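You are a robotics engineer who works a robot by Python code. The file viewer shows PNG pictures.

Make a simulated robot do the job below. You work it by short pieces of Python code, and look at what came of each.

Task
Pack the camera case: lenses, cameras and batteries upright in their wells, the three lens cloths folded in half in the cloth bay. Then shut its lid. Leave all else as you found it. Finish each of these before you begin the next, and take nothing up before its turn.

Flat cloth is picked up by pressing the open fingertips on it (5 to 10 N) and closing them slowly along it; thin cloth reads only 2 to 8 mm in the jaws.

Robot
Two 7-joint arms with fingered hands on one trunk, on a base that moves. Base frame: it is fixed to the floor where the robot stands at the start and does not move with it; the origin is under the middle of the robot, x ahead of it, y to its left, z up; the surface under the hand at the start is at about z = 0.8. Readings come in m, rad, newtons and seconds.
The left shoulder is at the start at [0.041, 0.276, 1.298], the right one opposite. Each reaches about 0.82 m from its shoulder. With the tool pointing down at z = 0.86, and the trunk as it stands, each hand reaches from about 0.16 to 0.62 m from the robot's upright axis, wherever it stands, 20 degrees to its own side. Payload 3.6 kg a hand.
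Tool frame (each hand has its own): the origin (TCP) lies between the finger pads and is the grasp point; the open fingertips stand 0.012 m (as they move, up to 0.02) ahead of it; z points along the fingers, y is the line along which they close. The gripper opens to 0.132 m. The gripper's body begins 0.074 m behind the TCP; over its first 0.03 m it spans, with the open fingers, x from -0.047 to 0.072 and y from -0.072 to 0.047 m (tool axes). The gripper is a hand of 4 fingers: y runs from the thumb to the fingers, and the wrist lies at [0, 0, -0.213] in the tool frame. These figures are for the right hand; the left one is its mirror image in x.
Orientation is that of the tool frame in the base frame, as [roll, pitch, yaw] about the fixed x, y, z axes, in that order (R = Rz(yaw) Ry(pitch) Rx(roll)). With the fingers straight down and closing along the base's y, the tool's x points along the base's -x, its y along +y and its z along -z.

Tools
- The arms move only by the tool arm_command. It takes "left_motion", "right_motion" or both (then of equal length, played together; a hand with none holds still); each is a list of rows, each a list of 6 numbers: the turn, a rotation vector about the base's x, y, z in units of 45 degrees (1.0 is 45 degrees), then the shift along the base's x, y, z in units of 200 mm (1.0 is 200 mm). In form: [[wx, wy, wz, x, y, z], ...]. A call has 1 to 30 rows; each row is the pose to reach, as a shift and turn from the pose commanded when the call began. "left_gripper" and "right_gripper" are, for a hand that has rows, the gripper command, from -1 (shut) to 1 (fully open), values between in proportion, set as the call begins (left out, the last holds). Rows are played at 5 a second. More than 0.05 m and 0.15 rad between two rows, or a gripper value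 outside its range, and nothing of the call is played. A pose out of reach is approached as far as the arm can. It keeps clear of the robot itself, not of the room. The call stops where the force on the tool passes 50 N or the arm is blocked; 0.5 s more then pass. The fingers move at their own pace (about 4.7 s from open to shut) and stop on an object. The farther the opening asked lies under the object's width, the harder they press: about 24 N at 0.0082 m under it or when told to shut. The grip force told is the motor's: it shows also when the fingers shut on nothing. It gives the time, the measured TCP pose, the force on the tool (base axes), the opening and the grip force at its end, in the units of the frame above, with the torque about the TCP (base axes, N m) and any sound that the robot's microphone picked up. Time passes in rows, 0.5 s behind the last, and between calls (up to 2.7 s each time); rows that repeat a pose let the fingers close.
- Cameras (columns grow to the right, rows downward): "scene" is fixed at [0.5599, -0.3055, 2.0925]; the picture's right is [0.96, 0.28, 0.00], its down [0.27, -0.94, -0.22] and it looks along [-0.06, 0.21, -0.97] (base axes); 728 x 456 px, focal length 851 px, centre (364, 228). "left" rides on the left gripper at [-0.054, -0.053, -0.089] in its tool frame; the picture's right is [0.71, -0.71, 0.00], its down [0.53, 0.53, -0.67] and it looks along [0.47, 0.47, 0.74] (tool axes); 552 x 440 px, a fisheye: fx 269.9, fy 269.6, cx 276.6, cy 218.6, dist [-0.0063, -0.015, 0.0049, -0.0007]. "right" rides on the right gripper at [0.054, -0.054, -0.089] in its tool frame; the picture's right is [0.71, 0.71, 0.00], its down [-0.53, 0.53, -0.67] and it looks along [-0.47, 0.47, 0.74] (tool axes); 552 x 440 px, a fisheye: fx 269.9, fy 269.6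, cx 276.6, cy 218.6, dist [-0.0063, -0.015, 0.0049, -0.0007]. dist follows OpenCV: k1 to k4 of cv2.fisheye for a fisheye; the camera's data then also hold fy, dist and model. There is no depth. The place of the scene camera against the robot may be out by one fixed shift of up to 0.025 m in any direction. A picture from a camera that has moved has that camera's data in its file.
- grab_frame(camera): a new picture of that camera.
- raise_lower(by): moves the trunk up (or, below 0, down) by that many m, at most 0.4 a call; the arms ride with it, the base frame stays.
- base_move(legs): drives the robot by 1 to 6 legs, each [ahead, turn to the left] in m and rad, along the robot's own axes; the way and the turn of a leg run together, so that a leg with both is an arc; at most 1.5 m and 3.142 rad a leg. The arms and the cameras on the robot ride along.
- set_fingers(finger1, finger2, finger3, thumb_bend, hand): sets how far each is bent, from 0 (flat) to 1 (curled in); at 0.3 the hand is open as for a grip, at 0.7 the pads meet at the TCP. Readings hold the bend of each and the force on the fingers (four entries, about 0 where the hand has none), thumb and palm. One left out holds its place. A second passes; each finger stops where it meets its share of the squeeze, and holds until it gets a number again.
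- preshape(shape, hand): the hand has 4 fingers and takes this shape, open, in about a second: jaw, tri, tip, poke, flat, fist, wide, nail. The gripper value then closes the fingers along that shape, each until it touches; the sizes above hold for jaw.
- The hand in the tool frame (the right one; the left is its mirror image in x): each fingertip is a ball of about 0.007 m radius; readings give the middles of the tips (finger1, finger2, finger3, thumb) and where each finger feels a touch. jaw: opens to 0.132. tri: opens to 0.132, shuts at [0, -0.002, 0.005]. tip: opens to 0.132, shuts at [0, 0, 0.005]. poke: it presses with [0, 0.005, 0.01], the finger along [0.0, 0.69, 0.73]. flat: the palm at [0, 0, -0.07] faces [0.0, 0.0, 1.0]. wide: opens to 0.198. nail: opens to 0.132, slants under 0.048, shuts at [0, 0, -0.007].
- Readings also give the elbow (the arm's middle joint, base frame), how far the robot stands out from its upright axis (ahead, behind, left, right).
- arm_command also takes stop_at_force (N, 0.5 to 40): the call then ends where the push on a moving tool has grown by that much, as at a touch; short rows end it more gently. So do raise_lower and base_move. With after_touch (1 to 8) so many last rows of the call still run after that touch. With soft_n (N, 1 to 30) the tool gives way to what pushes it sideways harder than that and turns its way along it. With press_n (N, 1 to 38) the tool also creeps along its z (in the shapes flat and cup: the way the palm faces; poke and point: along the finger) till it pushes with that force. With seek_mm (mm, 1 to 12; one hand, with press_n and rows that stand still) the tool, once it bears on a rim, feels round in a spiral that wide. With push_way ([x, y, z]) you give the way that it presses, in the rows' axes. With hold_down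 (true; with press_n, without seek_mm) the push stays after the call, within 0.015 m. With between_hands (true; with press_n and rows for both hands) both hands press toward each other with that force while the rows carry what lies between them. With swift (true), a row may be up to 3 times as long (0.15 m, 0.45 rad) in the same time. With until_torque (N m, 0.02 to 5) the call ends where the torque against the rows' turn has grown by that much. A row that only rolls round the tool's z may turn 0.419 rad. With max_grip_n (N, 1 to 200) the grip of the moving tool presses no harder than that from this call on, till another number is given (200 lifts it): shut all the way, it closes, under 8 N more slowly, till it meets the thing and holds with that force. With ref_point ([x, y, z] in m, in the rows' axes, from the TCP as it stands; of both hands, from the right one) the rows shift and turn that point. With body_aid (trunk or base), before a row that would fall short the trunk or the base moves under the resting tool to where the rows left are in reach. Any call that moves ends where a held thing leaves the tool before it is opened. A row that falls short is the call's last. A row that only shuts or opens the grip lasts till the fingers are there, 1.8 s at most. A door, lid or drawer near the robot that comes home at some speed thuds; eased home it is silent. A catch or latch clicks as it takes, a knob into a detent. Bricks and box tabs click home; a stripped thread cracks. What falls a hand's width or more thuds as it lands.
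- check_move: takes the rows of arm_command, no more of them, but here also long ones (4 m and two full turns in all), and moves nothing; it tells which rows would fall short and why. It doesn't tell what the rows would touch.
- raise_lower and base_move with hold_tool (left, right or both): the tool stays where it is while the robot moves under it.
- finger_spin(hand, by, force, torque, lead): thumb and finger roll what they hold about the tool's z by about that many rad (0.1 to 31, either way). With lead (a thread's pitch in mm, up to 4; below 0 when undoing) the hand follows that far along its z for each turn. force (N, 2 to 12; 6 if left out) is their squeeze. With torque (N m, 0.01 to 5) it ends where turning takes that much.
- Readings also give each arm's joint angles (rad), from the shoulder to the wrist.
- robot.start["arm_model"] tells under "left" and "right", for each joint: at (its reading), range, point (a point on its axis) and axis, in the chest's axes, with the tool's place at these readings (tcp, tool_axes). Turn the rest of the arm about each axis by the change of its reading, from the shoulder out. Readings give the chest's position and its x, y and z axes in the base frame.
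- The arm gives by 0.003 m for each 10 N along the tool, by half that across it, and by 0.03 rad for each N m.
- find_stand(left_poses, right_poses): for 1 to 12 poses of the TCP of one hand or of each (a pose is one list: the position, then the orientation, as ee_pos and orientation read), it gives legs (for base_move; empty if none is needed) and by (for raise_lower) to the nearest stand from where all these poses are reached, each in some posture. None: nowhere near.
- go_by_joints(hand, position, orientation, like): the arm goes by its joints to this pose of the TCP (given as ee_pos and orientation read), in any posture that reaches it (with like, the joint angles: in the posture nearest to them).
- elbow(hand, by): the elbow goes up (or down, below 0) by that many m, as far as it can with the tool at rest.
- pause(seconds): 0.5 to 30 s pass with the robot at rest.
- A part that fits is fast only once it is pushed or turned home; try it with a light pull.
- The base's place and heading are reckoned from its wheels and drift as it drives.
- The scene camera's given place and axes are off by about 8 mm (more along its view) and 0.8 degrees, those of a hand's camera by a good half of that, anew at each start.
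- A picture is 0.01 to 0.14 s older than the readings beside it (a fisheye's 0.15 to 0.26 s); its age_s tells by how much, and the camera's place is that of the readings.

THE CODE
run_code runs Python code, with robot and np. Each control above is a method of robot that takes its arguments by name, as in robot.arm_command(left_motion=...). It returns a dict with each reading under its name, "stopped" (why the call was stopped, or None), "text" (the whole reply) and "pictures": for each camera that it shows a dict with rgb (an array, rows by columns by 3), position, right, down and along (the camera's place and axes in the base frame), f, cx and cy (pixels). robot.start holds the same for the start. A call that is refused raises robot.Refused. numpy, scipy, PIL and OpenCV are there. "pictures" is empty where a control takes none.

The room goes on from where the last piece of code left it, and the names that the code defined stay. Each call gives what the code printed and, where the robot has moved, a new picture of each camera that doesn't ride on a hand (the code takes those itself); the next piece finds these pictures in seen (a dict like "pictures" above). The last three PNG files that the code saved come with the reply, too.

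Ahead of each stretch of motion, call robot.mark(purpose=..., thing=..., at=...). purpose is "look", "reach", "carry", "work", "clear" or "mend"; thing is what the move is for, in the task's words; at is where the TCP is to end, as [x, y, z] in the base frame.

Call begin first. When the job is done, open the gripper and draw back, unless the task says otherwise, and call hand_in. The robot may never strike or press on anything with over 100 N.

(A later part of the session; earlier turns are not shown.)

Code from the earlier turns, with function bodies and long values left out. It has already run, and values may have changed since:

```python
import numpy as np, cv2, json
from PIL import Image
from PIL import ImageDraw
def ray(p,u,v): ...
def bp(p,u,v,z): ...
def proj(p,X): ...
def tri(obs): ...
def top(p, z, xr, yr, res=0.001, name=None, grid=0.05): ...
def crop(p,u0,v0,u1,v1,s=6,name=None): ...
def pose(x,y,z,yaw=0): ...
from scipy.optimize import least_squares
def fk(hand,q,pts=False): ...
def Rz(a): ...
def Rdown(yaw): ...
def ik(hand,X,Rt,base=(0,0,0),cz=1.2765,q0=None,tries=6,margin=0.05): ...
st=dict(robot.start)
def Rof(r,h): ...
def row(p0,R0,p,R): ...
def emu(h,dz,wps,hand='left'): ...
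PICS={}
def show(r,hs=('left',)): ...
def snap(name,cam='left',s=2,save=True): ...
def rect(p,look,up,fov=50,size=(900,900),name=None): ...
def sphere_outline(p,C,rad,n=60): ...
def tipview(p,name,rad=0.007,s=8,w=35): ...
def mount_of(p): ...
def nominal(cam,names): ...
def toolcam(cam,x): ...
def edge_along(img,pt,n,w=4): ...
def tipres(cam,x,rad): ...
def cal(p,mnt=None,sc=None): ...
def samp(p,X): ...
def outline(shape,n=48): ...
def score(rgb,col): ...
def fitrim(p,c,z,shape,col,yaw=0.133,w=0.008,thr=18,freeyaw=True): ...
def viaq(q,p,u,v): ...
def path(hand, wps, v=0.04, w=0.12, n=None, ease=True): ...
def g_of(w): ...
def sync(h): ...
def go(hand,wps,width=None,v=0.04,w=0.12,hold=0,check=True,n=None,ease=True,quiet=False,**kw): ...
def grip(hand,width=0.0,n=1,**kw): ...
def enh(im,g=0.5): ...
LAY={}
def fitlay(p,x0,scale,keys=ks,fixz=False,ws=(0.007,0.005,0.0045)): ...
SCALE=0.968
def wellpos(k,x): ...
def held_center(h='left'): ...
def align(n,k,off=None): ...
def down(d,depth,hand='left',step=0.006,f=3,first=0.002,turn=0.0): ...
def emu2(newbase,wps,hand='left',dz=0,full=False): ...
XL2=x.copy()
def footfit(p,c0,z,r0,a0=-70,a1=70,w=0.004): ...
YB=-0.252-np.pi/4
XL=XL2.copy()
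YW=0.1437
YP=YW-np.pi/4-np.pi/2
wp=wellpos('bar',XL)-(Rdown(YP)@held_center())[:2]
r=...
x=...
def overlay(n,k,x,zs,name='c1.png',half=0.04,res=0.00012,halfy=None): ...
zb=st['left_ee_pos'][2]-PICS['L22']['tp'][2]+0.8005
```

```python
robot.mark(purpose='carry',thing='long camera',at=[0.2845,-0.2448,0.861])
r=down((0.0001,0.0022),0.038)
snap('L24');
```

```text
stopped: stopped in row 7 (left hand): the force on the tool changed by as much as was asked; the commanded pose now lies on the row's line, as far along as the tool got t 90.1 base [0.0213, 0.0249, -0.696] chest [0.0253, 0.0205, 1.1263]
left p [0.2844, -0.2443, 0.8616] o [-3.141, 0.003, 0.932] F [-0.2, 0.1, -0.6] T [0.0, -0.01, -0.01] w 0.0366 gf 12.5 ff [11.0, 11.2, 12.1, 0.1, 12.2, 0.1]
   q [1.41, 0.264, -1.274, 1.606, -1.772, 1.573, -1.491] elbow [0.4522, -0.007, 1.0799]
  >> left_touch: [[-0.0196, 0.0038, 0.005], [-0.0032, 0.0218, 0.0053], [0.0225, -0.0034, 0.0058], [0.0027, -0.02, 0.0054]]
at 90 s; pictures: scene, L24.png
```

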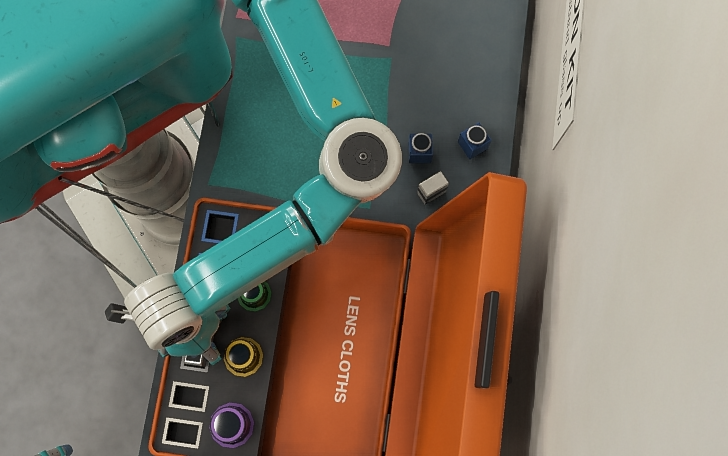

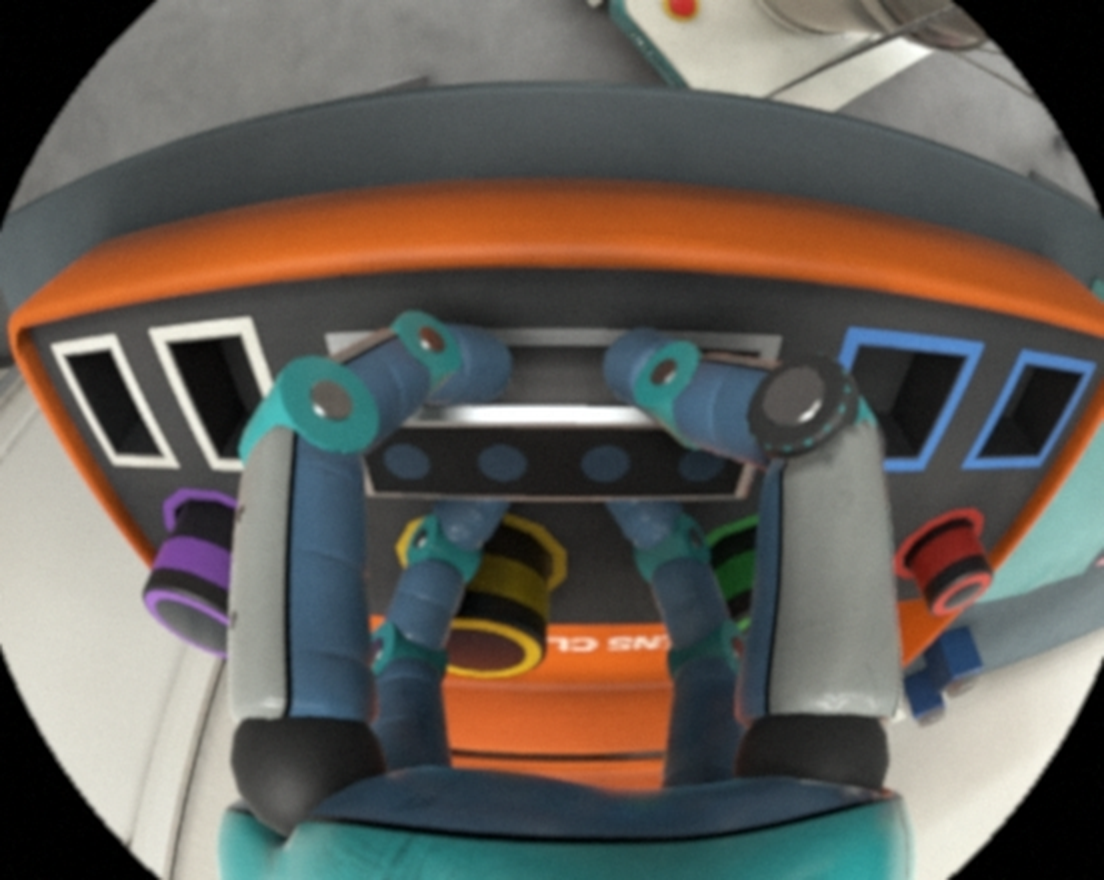

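```python
robot.mark(purpose='clear',thing='long camera',at=[0.286,-0.24,0.91])
r=grip('left',0.05)
YC1=0.256-np.pi/2
robot.mark(purpose='reach',thing='first blue camera',at=[0.507,0.117,0.875])
r=go('left',[((0.286,-0.242,0.905),Rdown(YP)),((0.38,-0.08,0.93),Rdown(YP+0.45)),((0.497,0.105,0.905),Rdown(YC1)),((0.507,0.117,0.875),Rdown(YC1))],width=0.056,hold=2)
snap('L25');
a=enh(top(cal('L25'),0.837,(0.47,0.62),(0.02,0.19),0.00017,grid=0.01)); a.save('c1.png')
```

```text
stopped: None t 91.3 base [0.0213, 0.0249, -0.696] chest [0.0253, 0.0205, 1.1264]
left p [0.2839, -0.2452, 0.8611] o [-3.141, 0.003, 0.932] F [-0.2, 0.2, 0.1] T [-0.03, -0.01, 0.0] w 0.0508 gf 0.2 ff [0.0, 0.1, 0.2, 0.0, 0.0, 0.1]
   q [1.412, 0.26, -1.274, 1.602, -1.773, 1.571, -1.492] elbow [0.4521, -0.0079, 1.0801]
   tips [[-0.0307, -0.0002, 0.0044], [0.0003, 0.0323, 0.0046], [0.0317, -0.0001, 0.0053], [-0.0001, -0.0308, 0.0045]]
stopped: None t 95.1 base [0.0213, 0.0249, -0.696] chest [0.0252, 0.0207, 1.1264]
left p [0.5065, 0.1171, 0.8743] o [-3.138, 0.0, 1.819] F [-0.2, 0.3, 0.3] T [-0.05, -0.02, 0.01] w 0.0561 gf 0.1 ff [0.1, 0.0, 0.0, 0.0, 0.0, 0.0]
   q [0.806, 1.649, -0.979, 2.316, -1.632, 1.297, -1.297] elbow [0.4851, 0.395, 1.169]
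at 95 s; pictures: scene, L25.png, c1.png
```

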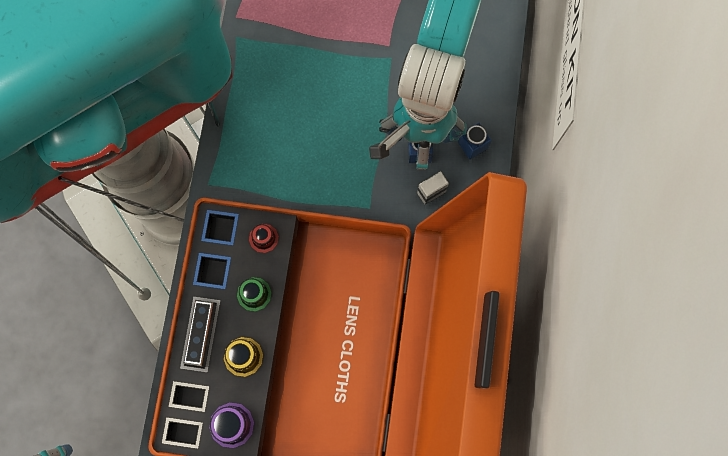

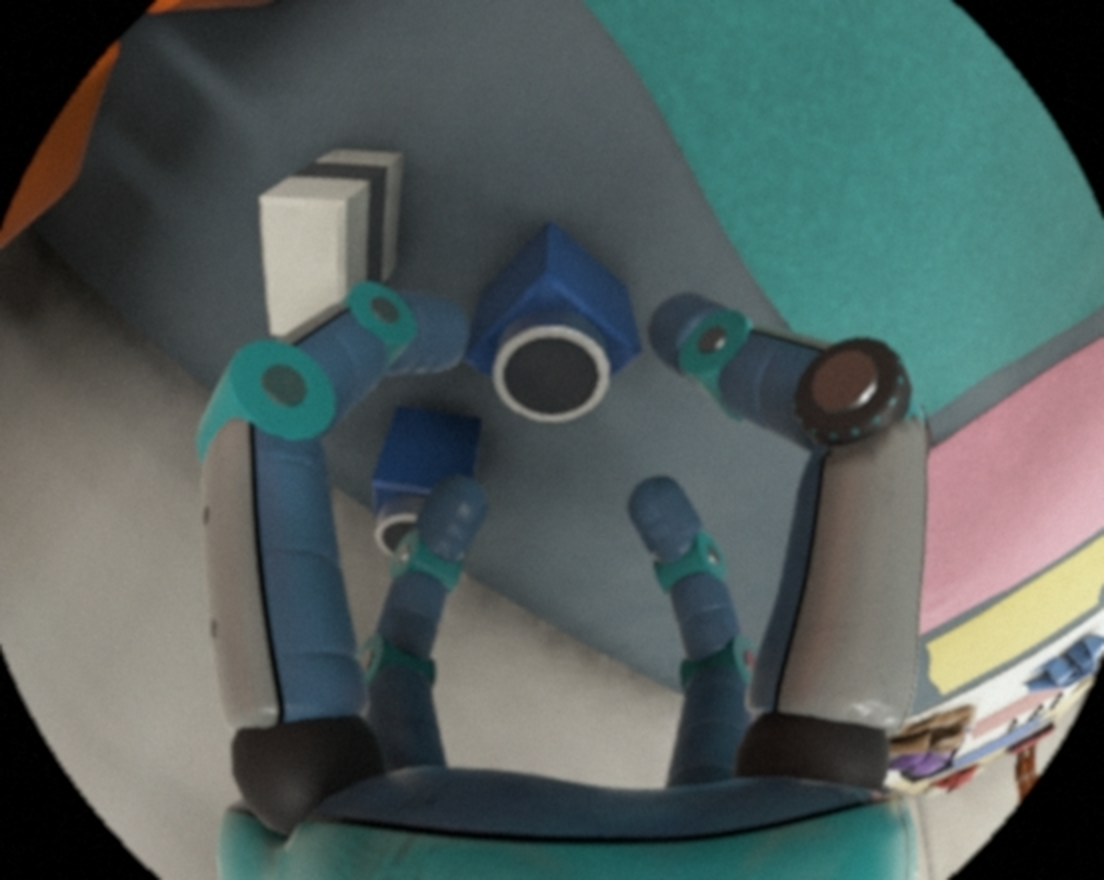

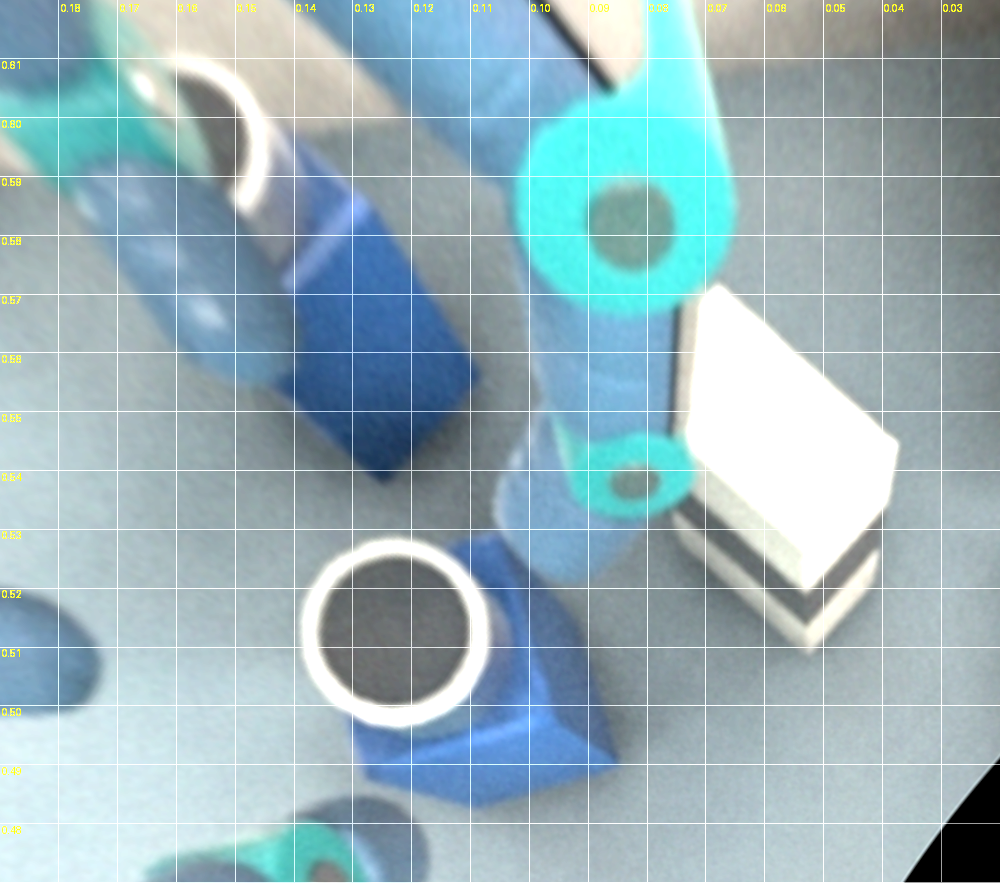

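```python
def boxc(x,z0=0.8005):
    cx,cy,yaw,a,b,h=x; C=np.array([[a,b],[-a,b],[-a,-b],[a,-b]])@Rz(yaw)[:2,:2].T+[cx,cy]
    return np.vstack([np.c_[C,np.full(4,z0)],np.c_[C,np.full(4,z0+h)]])
def boxdraw(n,xs,name,s=5,z0=0.8005):
    p=cal(n); UV=np.vstack([proj(p,boxc(x,z0)) for x in xs]); u0,v0=np.maximum(UV.min(0).astype(int)-15,0); u1,v1=np.minimum(UV.max(0).astype(int)+15,[p['rgb'].shape[1],p['rgb'].shape[0]])
    im=Image.fromarray((255*(p['rgb'][v0:v1,u0:u1]/255.)**0.65).astype(np.uint8)).resize(((u1-u0)*s,(v1-v0)*s),Image.BICUBIC); d=ImageDraw.Draw(im)
    for x in xs:
        C=boxc(x,z0)
        for i,j in [(0,1),(1,2),(2,3),(3,0),(4,5),(5,6),(6,7),(7,4),(0,4),(1,5),(2,6),(3,7)]:
            L_=(proj(p,np.linspace(C[i],C[j],8))-[u0,v0]+0.5)*s; d.line([tuple(q) for q in L_],fill='red')
    im.save(name)
def boxfit(obs,x0,prior,z0=0.8005):
    # obs: (picture,u,v) corners, matched to the nearest model corner
    x0=np.array(x0,float); ps={n:cal(n) for n,_,_ in obs}
    idx=[np.argmin(np.linalg.norm(proj(ps[n],boxc(x0,z0))-[u,v],axis=1)) for n,u,v in obs]
    s=least_squares(lambda x: np.r_[np.concatenate([proj(ps[n],boxc(x,z0)[i])-[u,v] for (n,u,v),i in zip(obs,idx)]),(x-x0)/prior,(x[3]-x[4])/(1e-4 if x0[3]==x0[4] else 1)],x0)
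    print(idx,s.x.round(4),'res px',abs(s.fun[:2*len(obs)]).max().round(1)); return s.x
h2=lambda n,u,v:(n,u/2-0.25,v/2-0.25)
c1=boxfit([h2('L25',552,223),h2('L25',626,285),h2('L25',641,351),h2('L25',467,360),h2('L25',552,277)],(0.5072,0.1156,0.3,0.0163,0.0163,0.038),np.array([.01,.01,.2,.003,.003,.005]))
c2=boxfit([h2('L25',397,408),h2('L25',482,418),h2('L25',372,486),h2('L22',428,27),h2('L22',303,212),h2('L22',357,18)],(0.584,0.15,0.8,0.0163,0.0163,0.038),np.array([.01,.01,.2,.003,.003,.005]))
b1=boxfit([h2('L25',403,153),h2('L25',335,149),h2('L25',260,197),h2('L25',347,203),h2('L25',272,342)],(0.542,0.056,0.86,0.019,0.011,0.047),np.array([.01,.01,.2,.003,.003,.005]))
boxdraw('L25',[c1,c2,b1],'c1.png'); boxdraw('L22',[c2],'c2.png'); boxdraw('S3',[c1,c2,b1],'c3.png',8)
```

```text
[np.int64(2), np.int64(1), np.int64(5), np.int64(7), np.int64(6)] [0.507  0.1157 0.2928 0.0159 0.0158 0.0399] res px 0.9
[np.int64(2), np.int64(1), np.int64(6), np.int64(1), np.int64(4), np.int64(5)] [0.5826 0.1519 0.8825 0.0165 0.0166 0.0388] res px 2.7
[np.int64(1), np.int64(2), np.int64(6), np.int64(5), np.int64(7)] [0.5416 0.0608 0.8394 0.0193 0.0106 0.0489] res px 0.8
at 95 s; pictures: c1.png, c2.png, c3.png
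```

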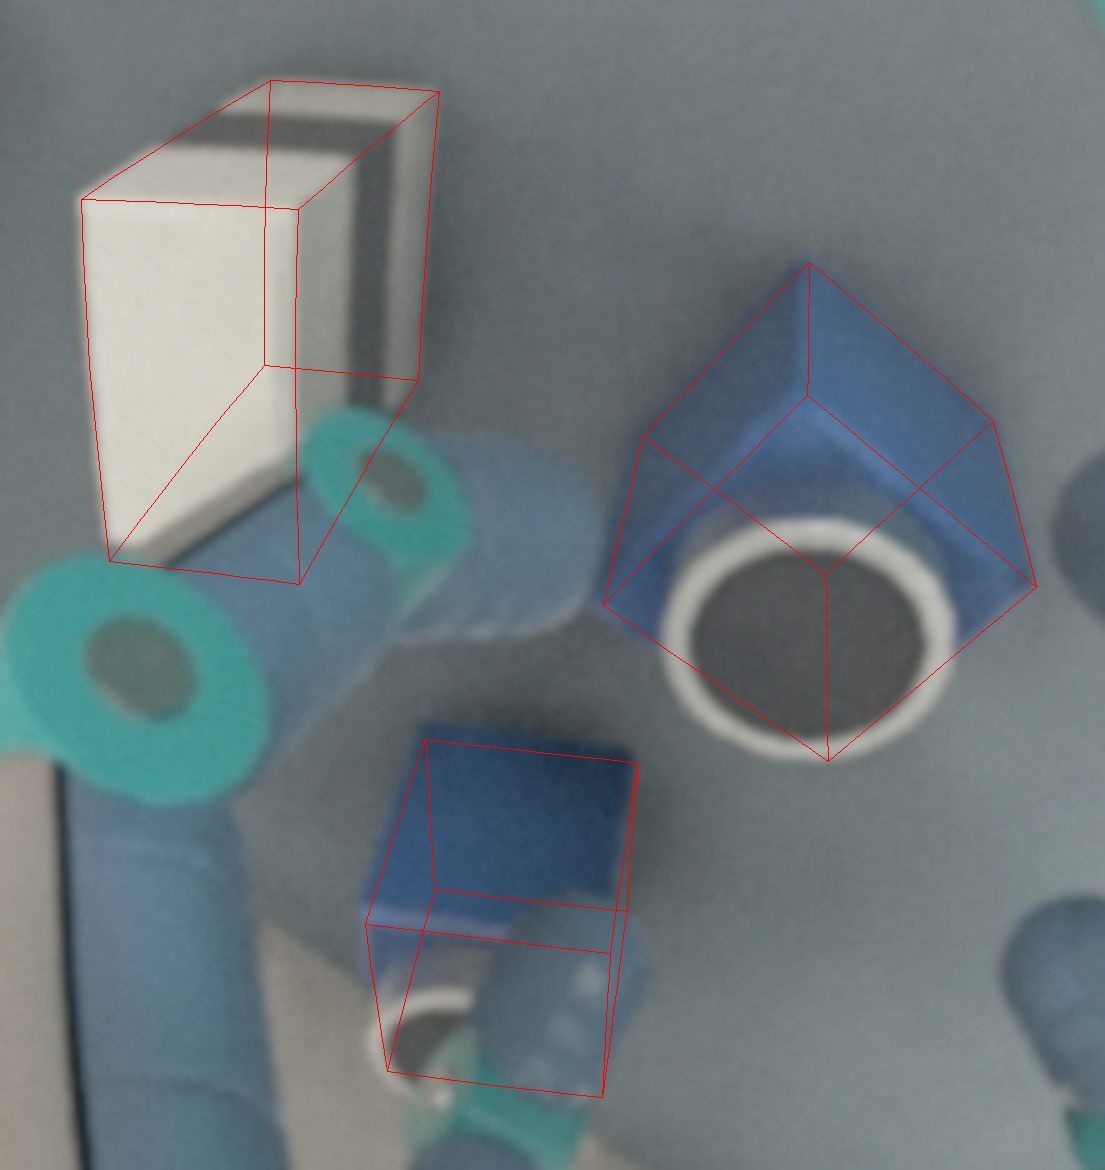

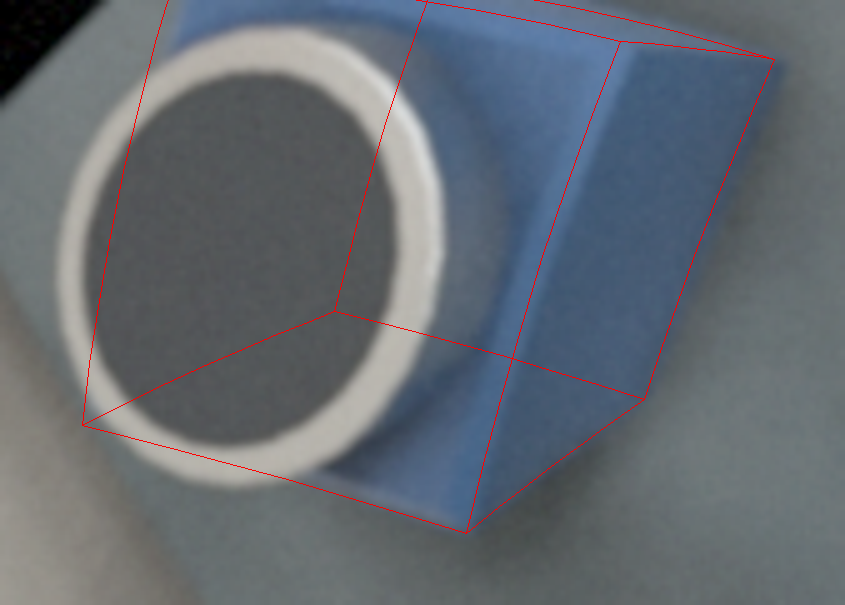

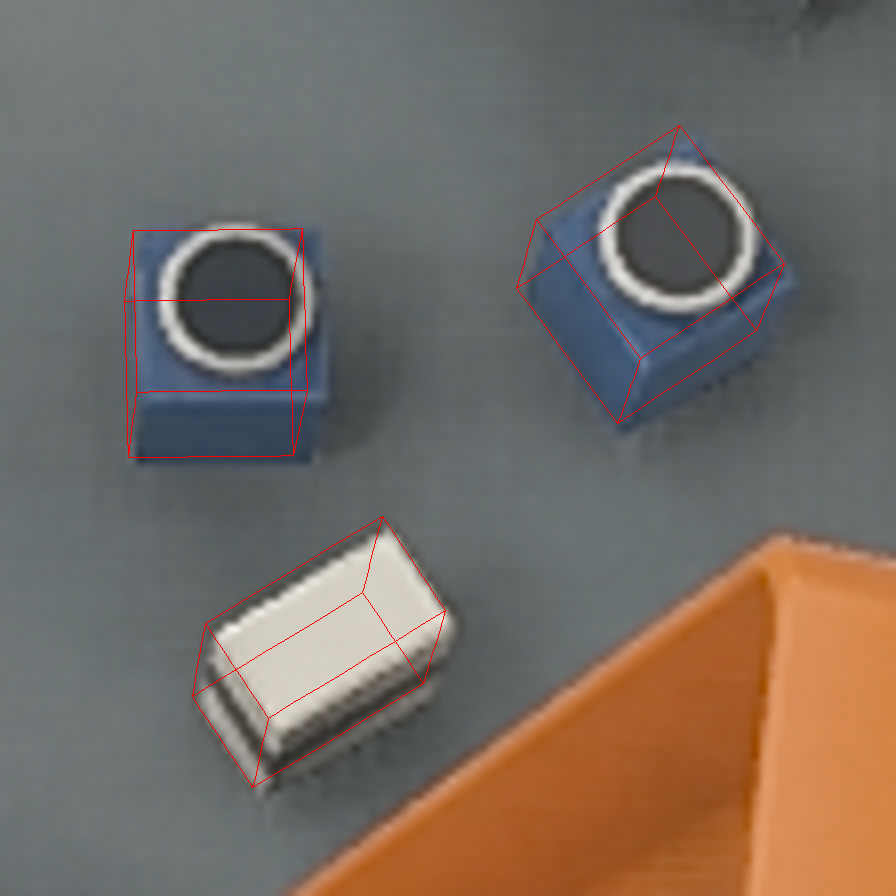

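```python
YC1=0.29-np.pi/2
robot.mark(purpose='reach',thing='first blue camera',at=[0.5068,0.1148,0.837])
r=go('left',[((0.507,0.1148,0.862),Rdown(YC1)),((0.507,0.1148,0.8375),Rdown(YC1))],width=0.045,v=0.018)
r=grip('left',0.0,max_grip_n=12)
assert 0.025<r['left_grip_width']<0.038
snap('L26',save=False)
YQ=YW-np.pi/2
wp=wellpos('blue2',XL)-(Rdown(YQ)@held_center())[:2]; print(wp)
robot.mark(purpose='carry',thing='first blue camera',at=[wp[0],wp[1],0.862])
r=go('left',[((0.504,0.113,0.885),Rdown(YC1)),((0.44,0.03,0.93),Rdown(YC1-0.04)),((0.35,-0.075,0.94),Rdown(YQ)),((wp[0]+0.006,wp[1]+0.006,0.928),Rdown(YQ)),((wp[0],wp[1],0.893),Rdown(YQ))],hold=2)
if r:
    snap('L27'); t,x=align('L27','blue2'); print(t)
    zb=st['left_ee_pos'][2]-PICS['L26']['tp'][2]+0.8005
    overlay('L27','blue2',x,[zb,zb+0.039],half=0.03,res=0.0001)
```

```text
stopped: None t 96.3 base [0.0213, 0.0249, -0.696] chest [0.0252, 0.0206, 1.1264]
left p [0.5063, 0.1144, 0.8375] o [-3.139, -0.002, 1.855] F [0.0, 0.1, 0.2] T [-0.02, 0.02, 0.01] w 0.0455 gf 0.0 ff [0.0, 0.0, 0.0, 0.0, 0.0, 0.0]
   q [0.749, 1.578, -1.023, 2.279, -1.74, 1.26, -1.239] elbow [0.4919, 0.3881, 1.145]
stopped: None t 97.7 base [0.0213, 0.0249, -0.696] chest [0.0252, 0.0207, 1.1264]
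left p [0.5065, 0.1147, 0.837] o [-3.139, -0.002, 1.853] F [0.1, 0.1, 0.2] T [-0.02, 0.02, 0.01] w 0.0314 gf 8.1 ff [7.3, 7.8, 7.5, 0.0, 6.7, 0.1]
   q [0.747, 1.58, -1.023, 2.279, -1.742, 1.258, -1.239] elbow [0.491, 0.389, 1.1451]
  >> left_touch: [[-0.016, 0.0007, 0.0051], [0.0004, 0.0174, 0.0047], [0.0179, 0.0007, 0.0046], [-0.0001, -0.0159, 0.0043]]
   tips [[-0.0198, 0.0004, 0.0058], [-0.0005, 0.0217, 0.0052], [0.0219, 0.0004, 0.005], [-0.0003, -0.0211, 0.0033]]
[ 0.27249514 -0.15686192]
stopped: None t 101.2 base [0.0213, 0.0249, -0.696] chest [0.0256, 0.0204, 1.1247]
left p [0.2722, -0.1573, 0.8923] o [-3.141, -0.004, 1.712] F [0.0, 0.0, -0.6] T [-0.02, 0.0, 0.02] w 0.031 gf 11.7 ff [9.9, 10.8, 10.8, 0.1, 10.1, 0.0]
   q [1.377, 0.433, -1.22, 2.019, -1.724, 1.665, -0.482] elbow [0.488, 0.0341, 1.0851]
  >> left_touch: [[-0.0166, 0.0007, 0.0053], [-0.0005, 0.0174, 0.0047], [0.0183, -0.0002, 0.0045], [-0.0001, -0.0165, 0.0038]]
fit [ 0.3408 -0.1688  0.1416  0.8444] {'red': 2, 'green': 4, 'yellow': 23, 'purple': 8, 'blue1': 8, 'blue2': 13, 'bar': 22, 'b1': 4} 0.18 well [ 0.2723 -0.1535] tcp [ 0.2722 -0.1573  0.8923] offset [0.0004 0.0011 0.    ]
[ 0.2718657  -0.15458872]
at 101 s; pictures: scene, L27.png, c1.png
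```

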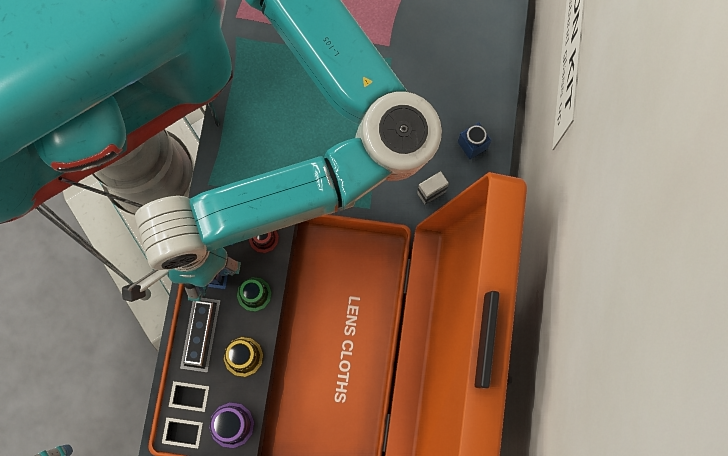

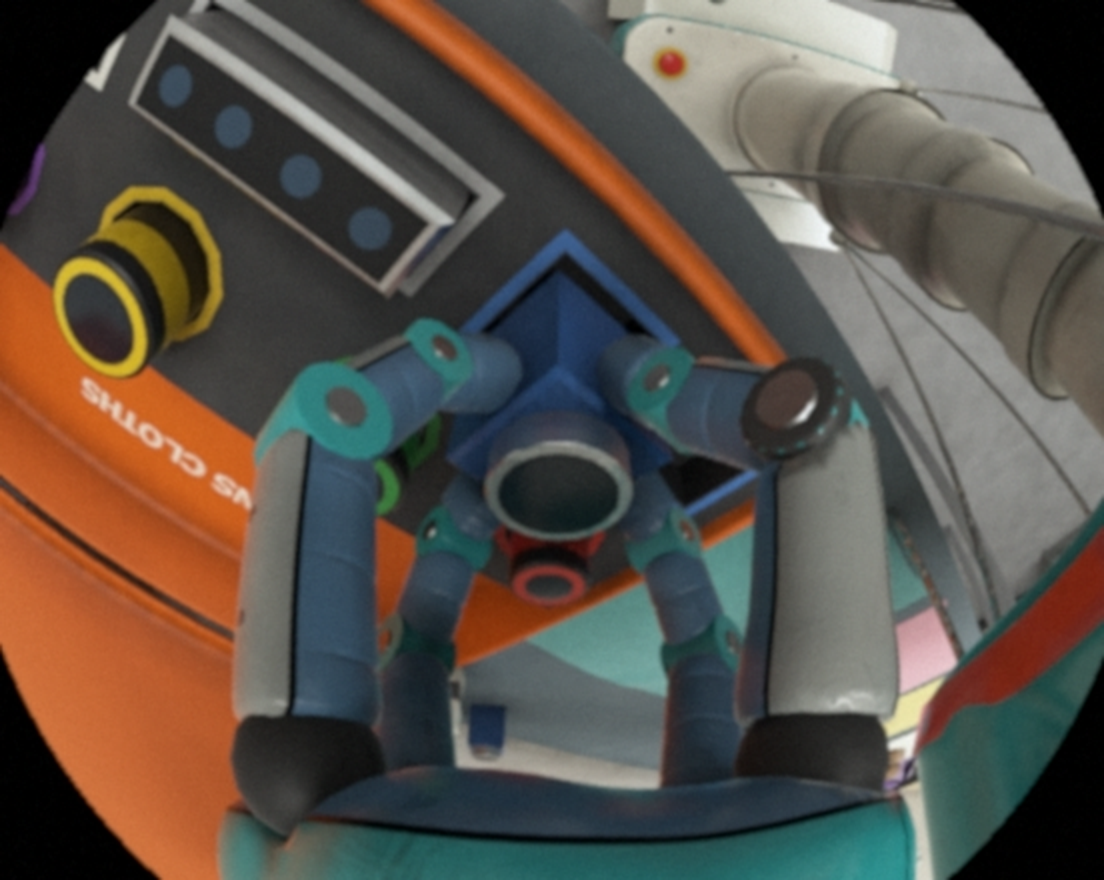

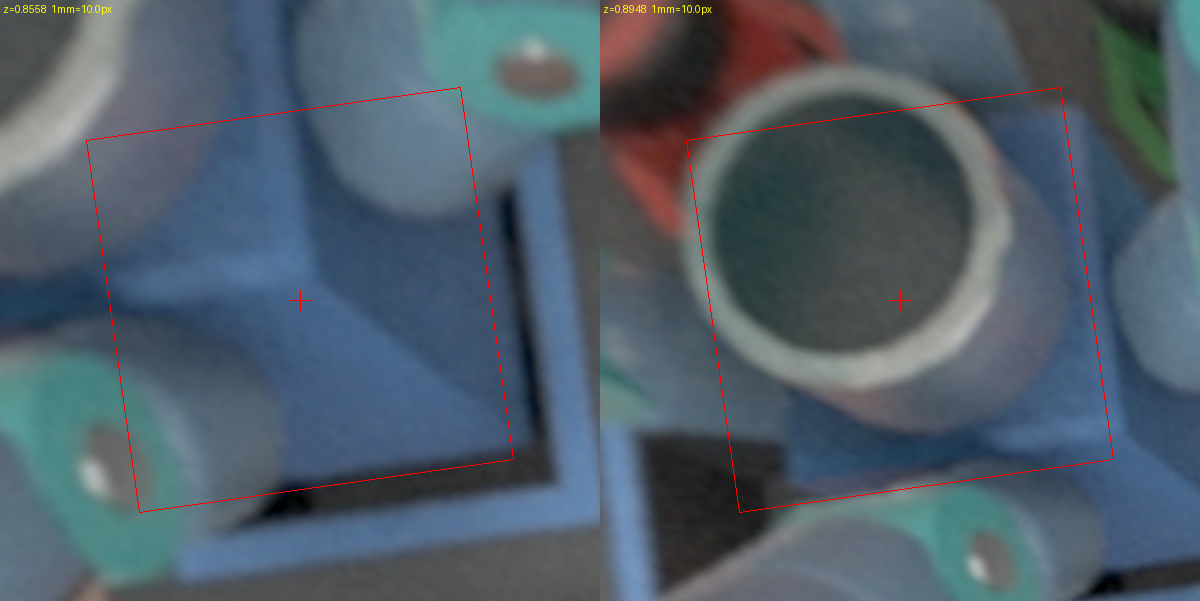

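```python
robot.mark(purpose='carry',thing='first blue camera',at=[0.2717,-0.154,0.862])
r=down((-0.0005,0.0032),0.038)
snap('L28');
```

```text
stopped: stopped in row 7 (left hand): the force on the tool changed by as much as was asked; the commanded pose now lies on the row's line, as far along as the tool got t 103.5 base [0.0213, 0.0249, -0.696] chest [0.0253, 0.0205, 1.1247]
left p [0.2717, -0.1538, 0.8628] o [-3.141, -0.002, 1.712] F [0.2, -0.5, -0.2] T [-0.01, -0.01, 0.0] w 0.0314 gf 12.1 ff [11.2, 11.5, 12.4, 0.0, 10.2, 0.0]
   q [1.33, 0.429, -1.278, 2.016, -1.794, 1.627, -0.489] elbow [0.4869, 0.039, 1.068]
  >> left_touch: [[-0.0162, 0.0003, 0.0049], [-0.0005, 0.0178, 0.0051], [0.018, -0.0013, 0.0054], [0.0001, -0.0165, 0.0038]]
at 103 s; pictures: scene, L28.png
```

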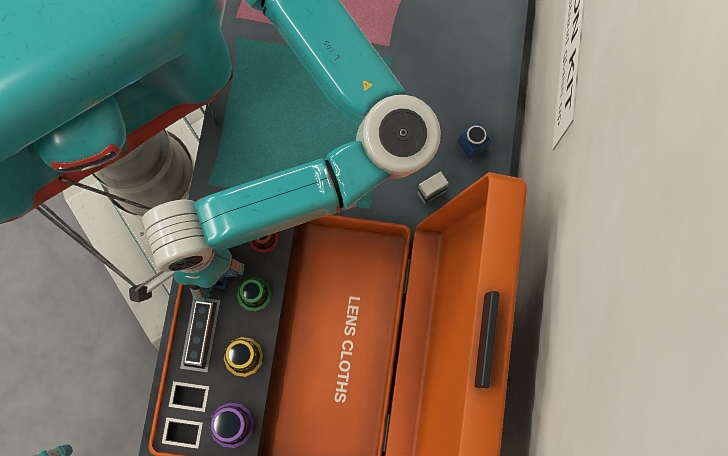

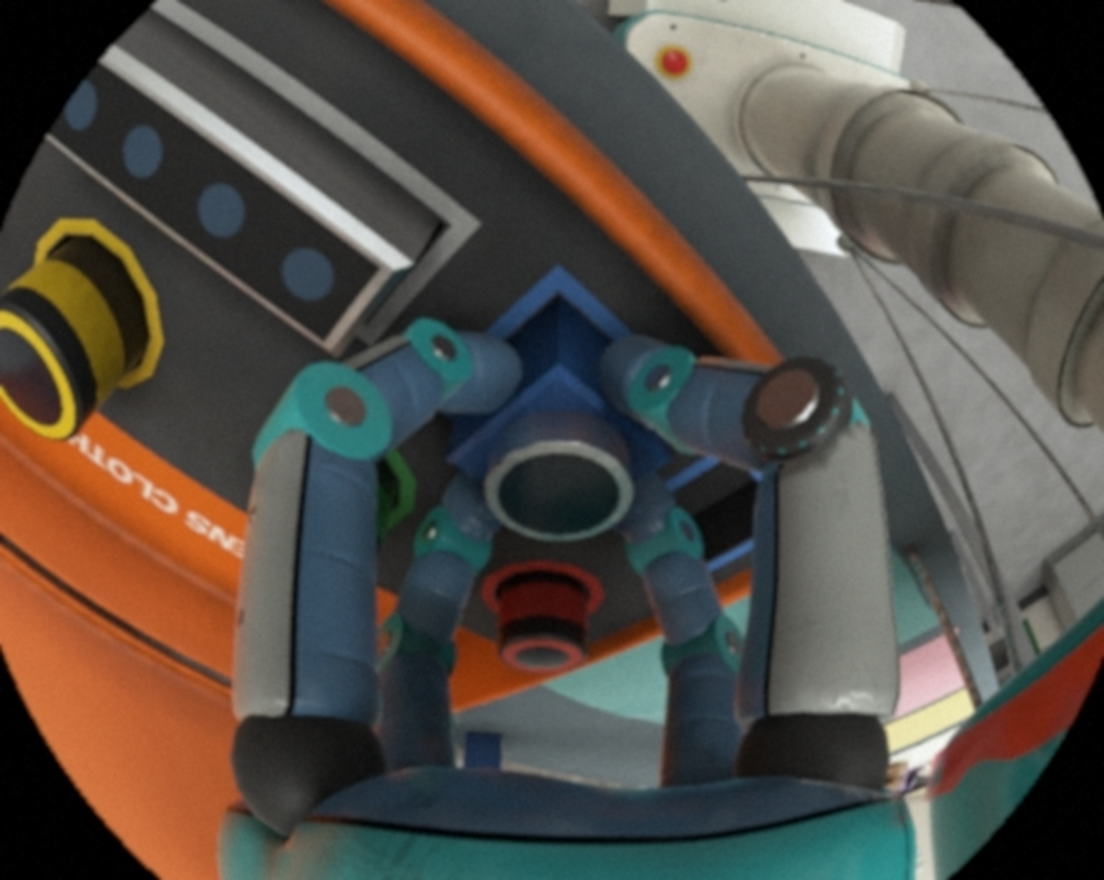

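```python
robot.mark(purpose='clear',thing='first blue camera',at=[0.272,-0.153,0.91])
r=grip('left',0.041)
YC2=0.87-np.pi/2
robot.mark(purpose='reach',thing='second blue camera',at=[0.583,0.151,0.875])
r=go('left',[((0.272,-0.1535,0.895),Rdown(YQ)),((0.30,-0.125,0.925),Rdown(YQ+0.08)),((0.43,0.03,0.925),Rdown(YQ+0.4)),((0.57,0.143,0.905),Rdown(YC2)),((0.583,0.151,0.875),Rdown(YC2))],width=0.046,hold=2)
snap('L29');
boxdraw('L29',[c2],'c1.png',7)
```

```text
stopped: None t 104.8 base [0.0213, 0.0249, -0.696] chest [0.0255, 0.0204, 1.1247]
left p [0.2718, -0.1537, 0.863] o [-3.141, -0.004, 1.712] F [0.1, 0.0, 0.1] T [-0.01, 0.02, 0.02] w 0.0399 gf 0.2 ff [0.0, 0.0, 0.1, 0.1, 0.1, 0.0]
   q [1.33, 0.429, -1.276, 2.016, -1.792, 1.627, -0.489] elbow [0.4869, 0.039, 1.068]
   tips [[-0.0262, -0.0003, 0.0048], [-0.0001, 0.0267, 0.0052], [0.0268, 0.0005, 0.0051], [-0.0002, -0.0265, 0.005]]
stopped: None t 108.4 base [0.0213, 0.0249, -0.696] chest [0.0254, 0.0206, 1.1247]
left p [0.5828, 0.1509, 0.8748] o [3.14, 0.002, 2.44] F [-0.1, 0.1, 0.1] T [-0.02, -0.01, 0.0] w 0.0452 gf 0.0 ff [0.1, 0.1, 0.0, 0.0, 0.1, 0.0]
   q [0.752, 1.707, -0.949, 2.063, -1.539, 1.258, -0.993] elbow [0.475, 0.4061, 1.1771]
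at 108 s; pictures: scene, L29.png, c1.png
```

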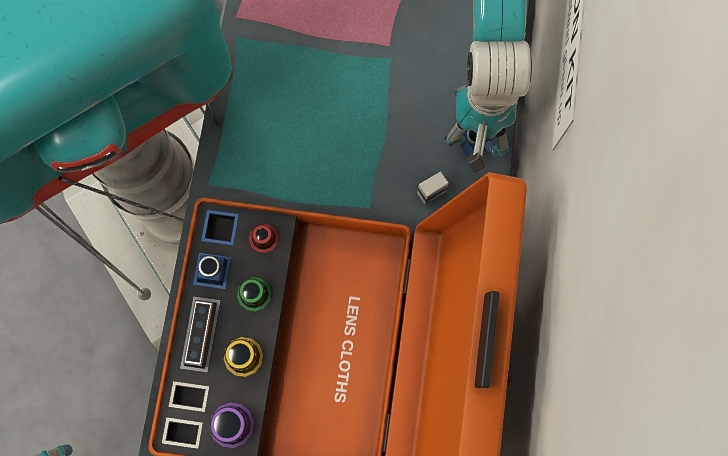

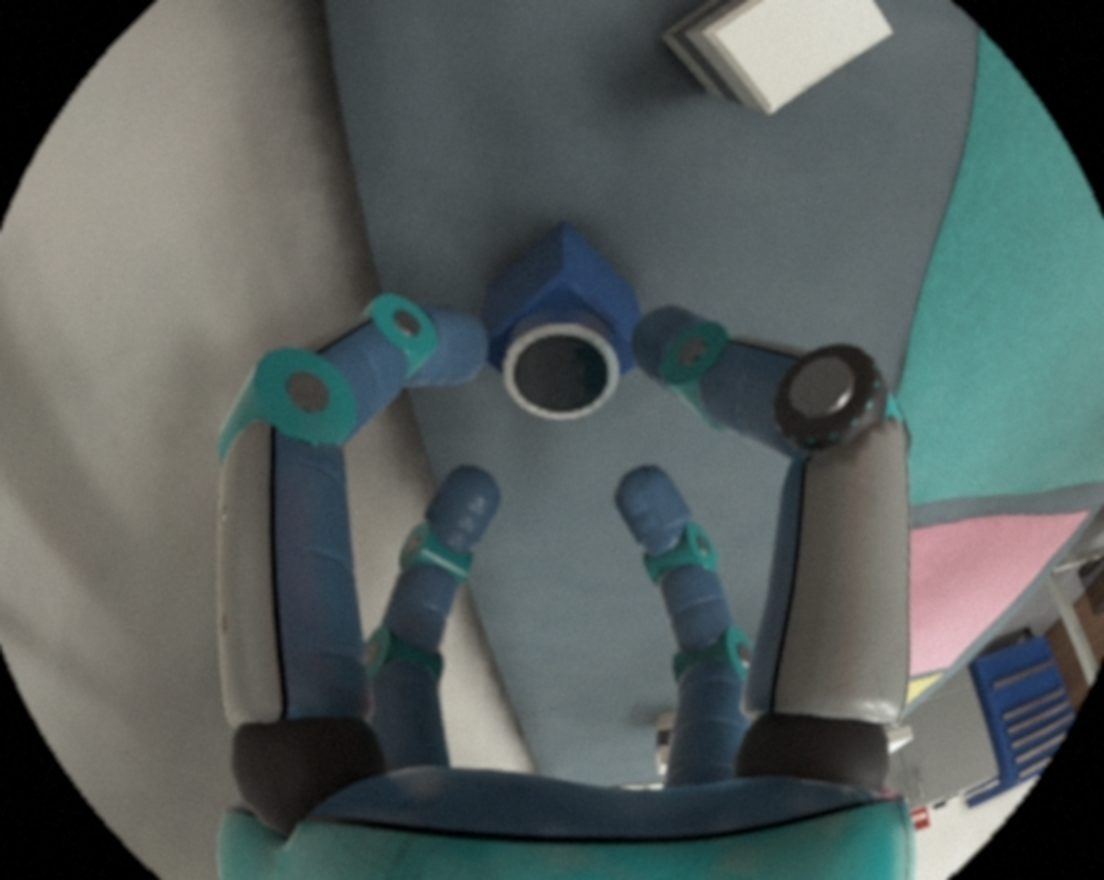

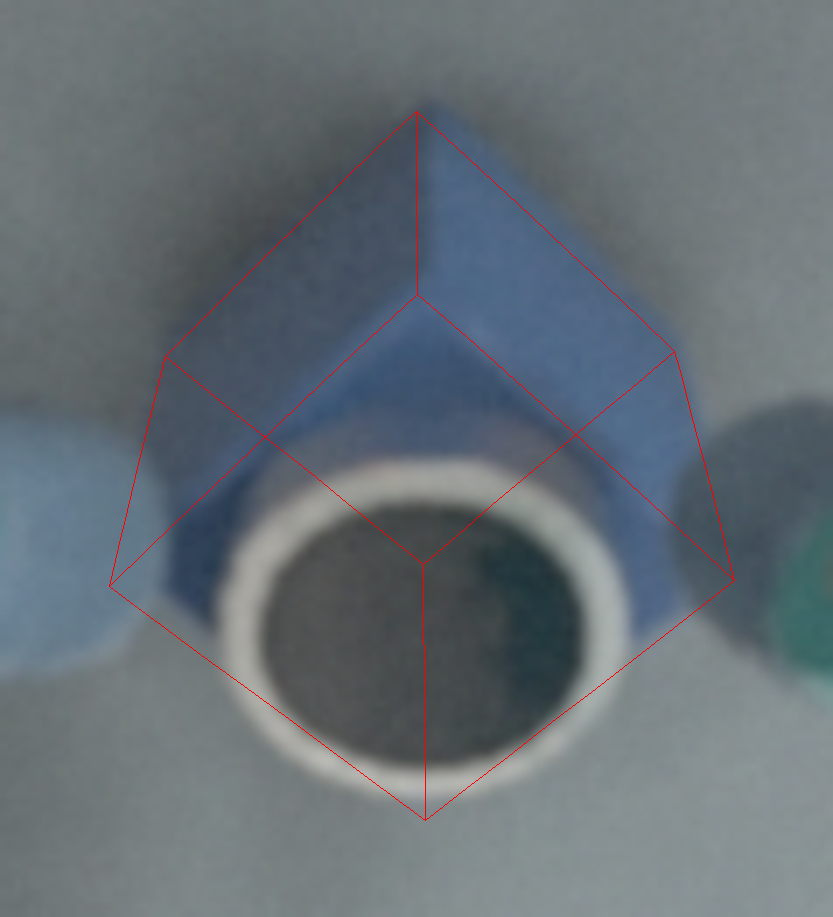

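```python
YC2=0.86-np.pi/2
robot.mark(purpose='reach',thing='second blue camera',at=[0.5822,0.1495,0.837])
r=go('left',[((0.5823,0.1496,0.862),Rdown(YC2)),((0.5823,0.1496,0.8375),Rdown(YC2))],v=0.018)
r=grip('left',0.0,max_grip_n=12)
assert 0.025<r['left_grip_width']<0.038
snap('L30',save=False)
XL=x.copy()
wp=wellpos('blue1',XL)-(Rdown(YQ)@held_center())[:2]; print(wp)
robot.mark(purpose='carry',thing='second blue camera',at=[wp[0],wp[1],0.862])
r=go('left',[((0.578,0.148,0.885),Rdown(YC2)),((0.48,0.08,0.93),Rdown(YC2-0.25)),((0.36,-0.04,0.94),Rdown(YQ+0.1)),((wp[0]+0.007,wp[1]+0.002,0.928),Rdown(YQ)),((wp[0],wp[1],0.893),Rdown(YQ))],hold=2)
if r:
    snap('L31'); t,x=align('L31','blue1'); print(t)
    zb=st['left_ee_pos'][2]-PICS['L30']['tp'][2]+0.8005
    overlay('L31','blue1',x,[zb,zb+0.039],half=0.03,res=0.0001)
```

```text
stopped: None t 109.6 base [0.0213, 0.0249, -0.696] chest [0.0254, 0.0206, 1.1247]
left p [0.5823, 0.1491, 0.8369] o [3.14, 0.002, 2.43] F [0.0, 0.1, 0.2] T [-0.02, 0.01, 0.01] w 0.0452 gf 0.0 ff [0.1, 0.1, 0.1, 0.0, 0.1, 0.0]
   q [0.702, 1.641, -0.984, 2.035, -1.627, 1.204, -0.977] elbow [0.482, 0.401, 1.1561]
stopped: None t 111.0 base [0.0213, 0.0249, -0.696] chest [0.0254, 0.0206, 1.1247]
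left p [0.5823, 0.1491, 0.837] o [3.14, 0.002, 2.43] F [0.1, 0.1, 0.2] T [-0.02, 0.03, 0.0] w 0.0281 gf 8.4 ff [7.5, 9.3, 8.0, 0.0, 8.6, 0.2]
   q [0.703, 1.641, -0.984, 2.035, -1.627, 1.204, -0.977] elbow [0.482, 0.401, 1.1561]
  >> left_touch: [[-0.0157, 0.0004, 0.005], [0.0001, 0.0181, 0.0058], [0.0173, -0.0004, 0.005], [-0.0004, -0.0156, 0.0049]]
   tips [[-0.0191, -0.0003, 0.005], [-0.001, 0.022, 0.0052], [0.0226, 0.0001, 0.0047], [-0.0005, -0.02, 0.0055]]
[ 0.26233482 -0.09124528]
stopped: None t 114.9 base [0.0213, 0.0249, -0.696] chest [0.0254, 0.0204, 1.1258]
left p [0.2622, -0.0912, 0.8928] o [3.14, 0.0, 1.716] F [0.0, 0.0, -0.6] T [-0.01, 0.02, 0.01] w 0.0281 gf 12.2 ff [10.4, 11.9, 10.7, 0.0, 12.1, 0.1]
   q [1.326, 0.531, -1.227, 2.286, -1.731, 1.684, -0.319] elbow [0.504, 0.064, 1.08]
  >> left_touch: [[-0.0162, -0.0002, 0.0051], [0.0006, 0.0185, 0.006], [0.0174, -0.0001, 0.0049], [-0.0001, -0.0159, 0.0046]]
fit [ 0.3409 -0.1691  0.1426  0.8434] {'red': 4, 'green': 23, 'yellow': 18, 'blue1': 21, 'blue2': 7, 'bar': 11} 0.16 well [ 0.2631 -0.0897] tcp [ 0.2622 -0.0912  0.8928] offset [0.0007 0.0019 0.    ]
[ 0.26234885 -0.09159884]
at 115 s; pictures: scene, L31.png, c1.png
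```

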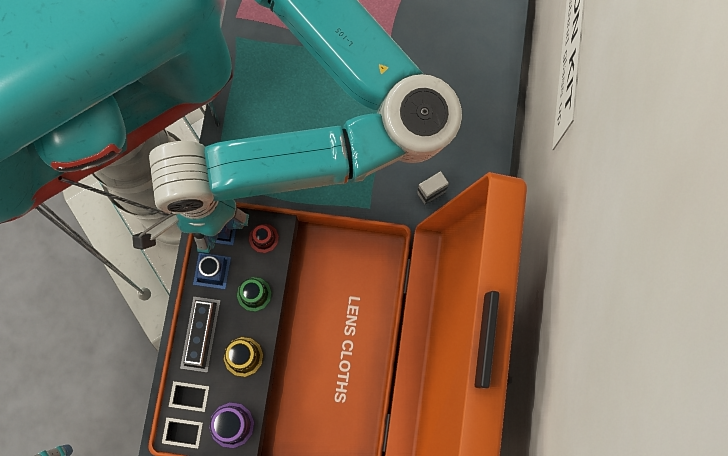

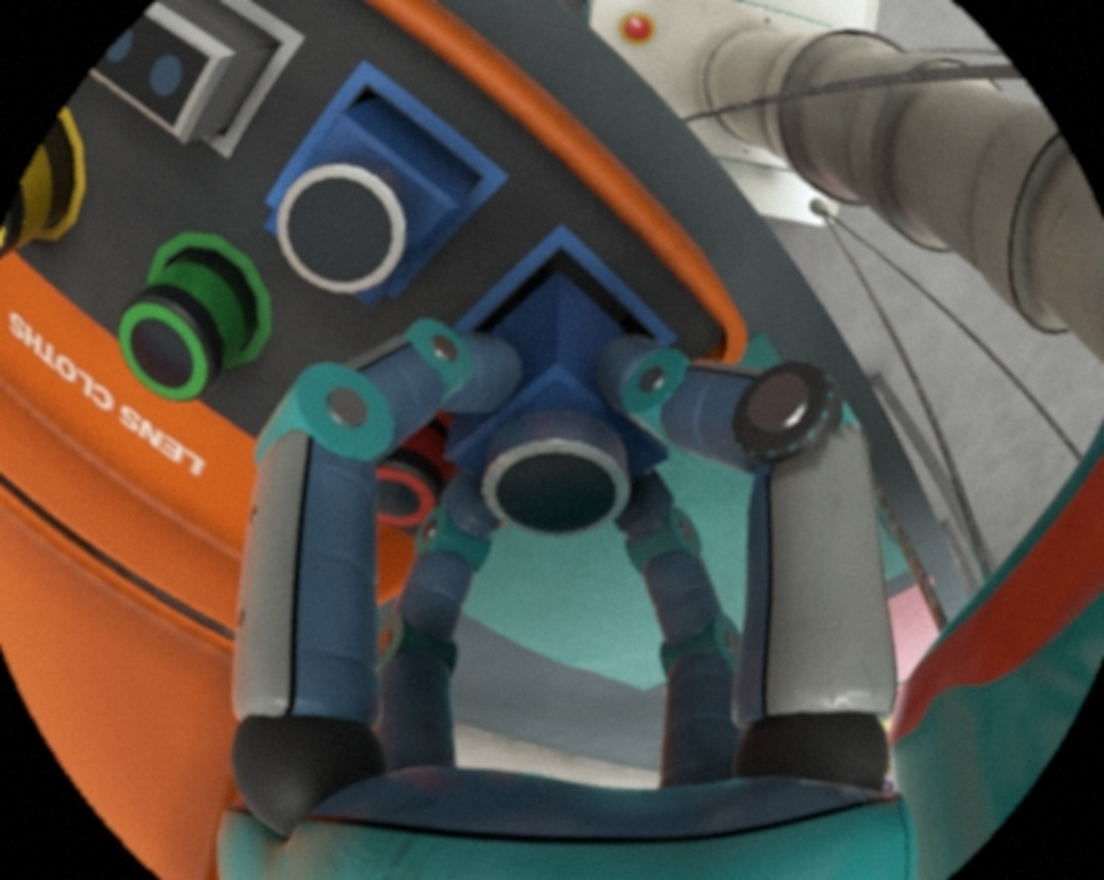

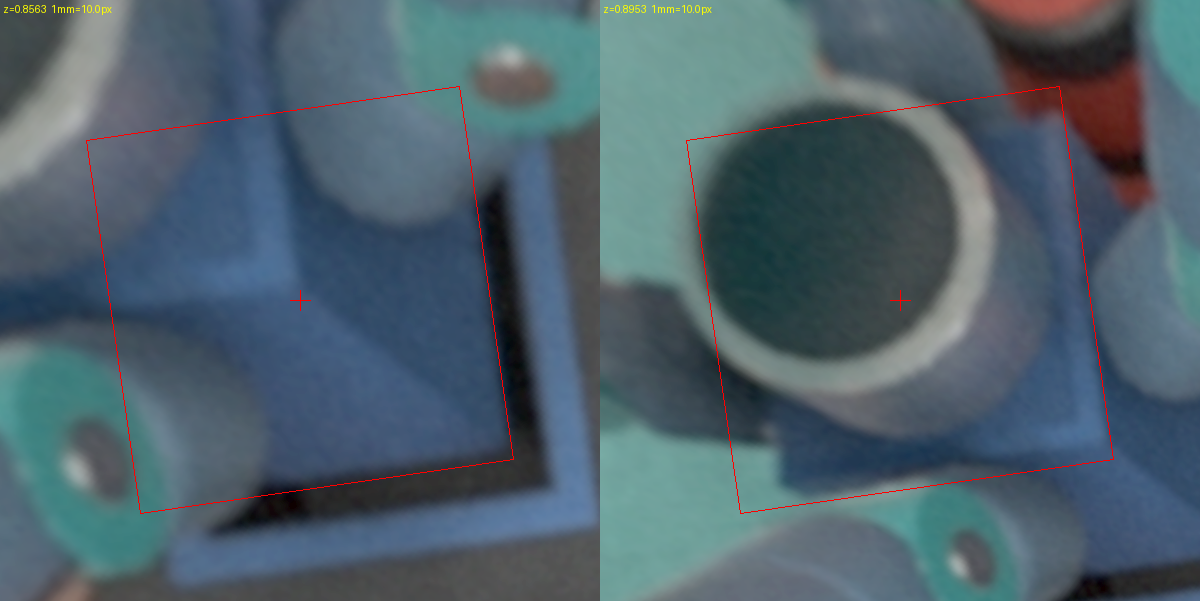

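```python
robot.mark(purpose='carry',thing='second blue camera',at=[0.2624,-0.09,0.862])
r=down((0.0002,0.0011),0.038)
snap('L32');
```

```text
stopped: stopped in row 7 (left hand): the force on the tool changed by as much as was asked; the commanded pose now lies on the row's line, as far along as the tool got t 117.0 base [0.0213, 0.0249, -0.696] chest [0.0252, 0.0206, 1.1258]
left p [0.2624, -0.0901, 0.8642] o [3.14, 0.0, 1.716] F [-0.5, -0.5, 0.1] T [-0.01, 0.01, 0.0] w 0.0284 gf 12.1 ff [10.7, 12.9, 10.9, 0.0, 12.5, 0.1]
   q [1.278, 0.525, -1.292, 2.271, -1.819, 1.653, -0.339] elbow [0.503, 0.069, 1.0629]
  >> left_touch: [[-0.0161, -0.0002, 0.0049], [0.0003, 0.0178, 0.0046], [0.0176, 0.0001, 0.0053], [-0.0003, -0.0156, 0.0041]]
at 117 s; pictures: scene, L32.png
```

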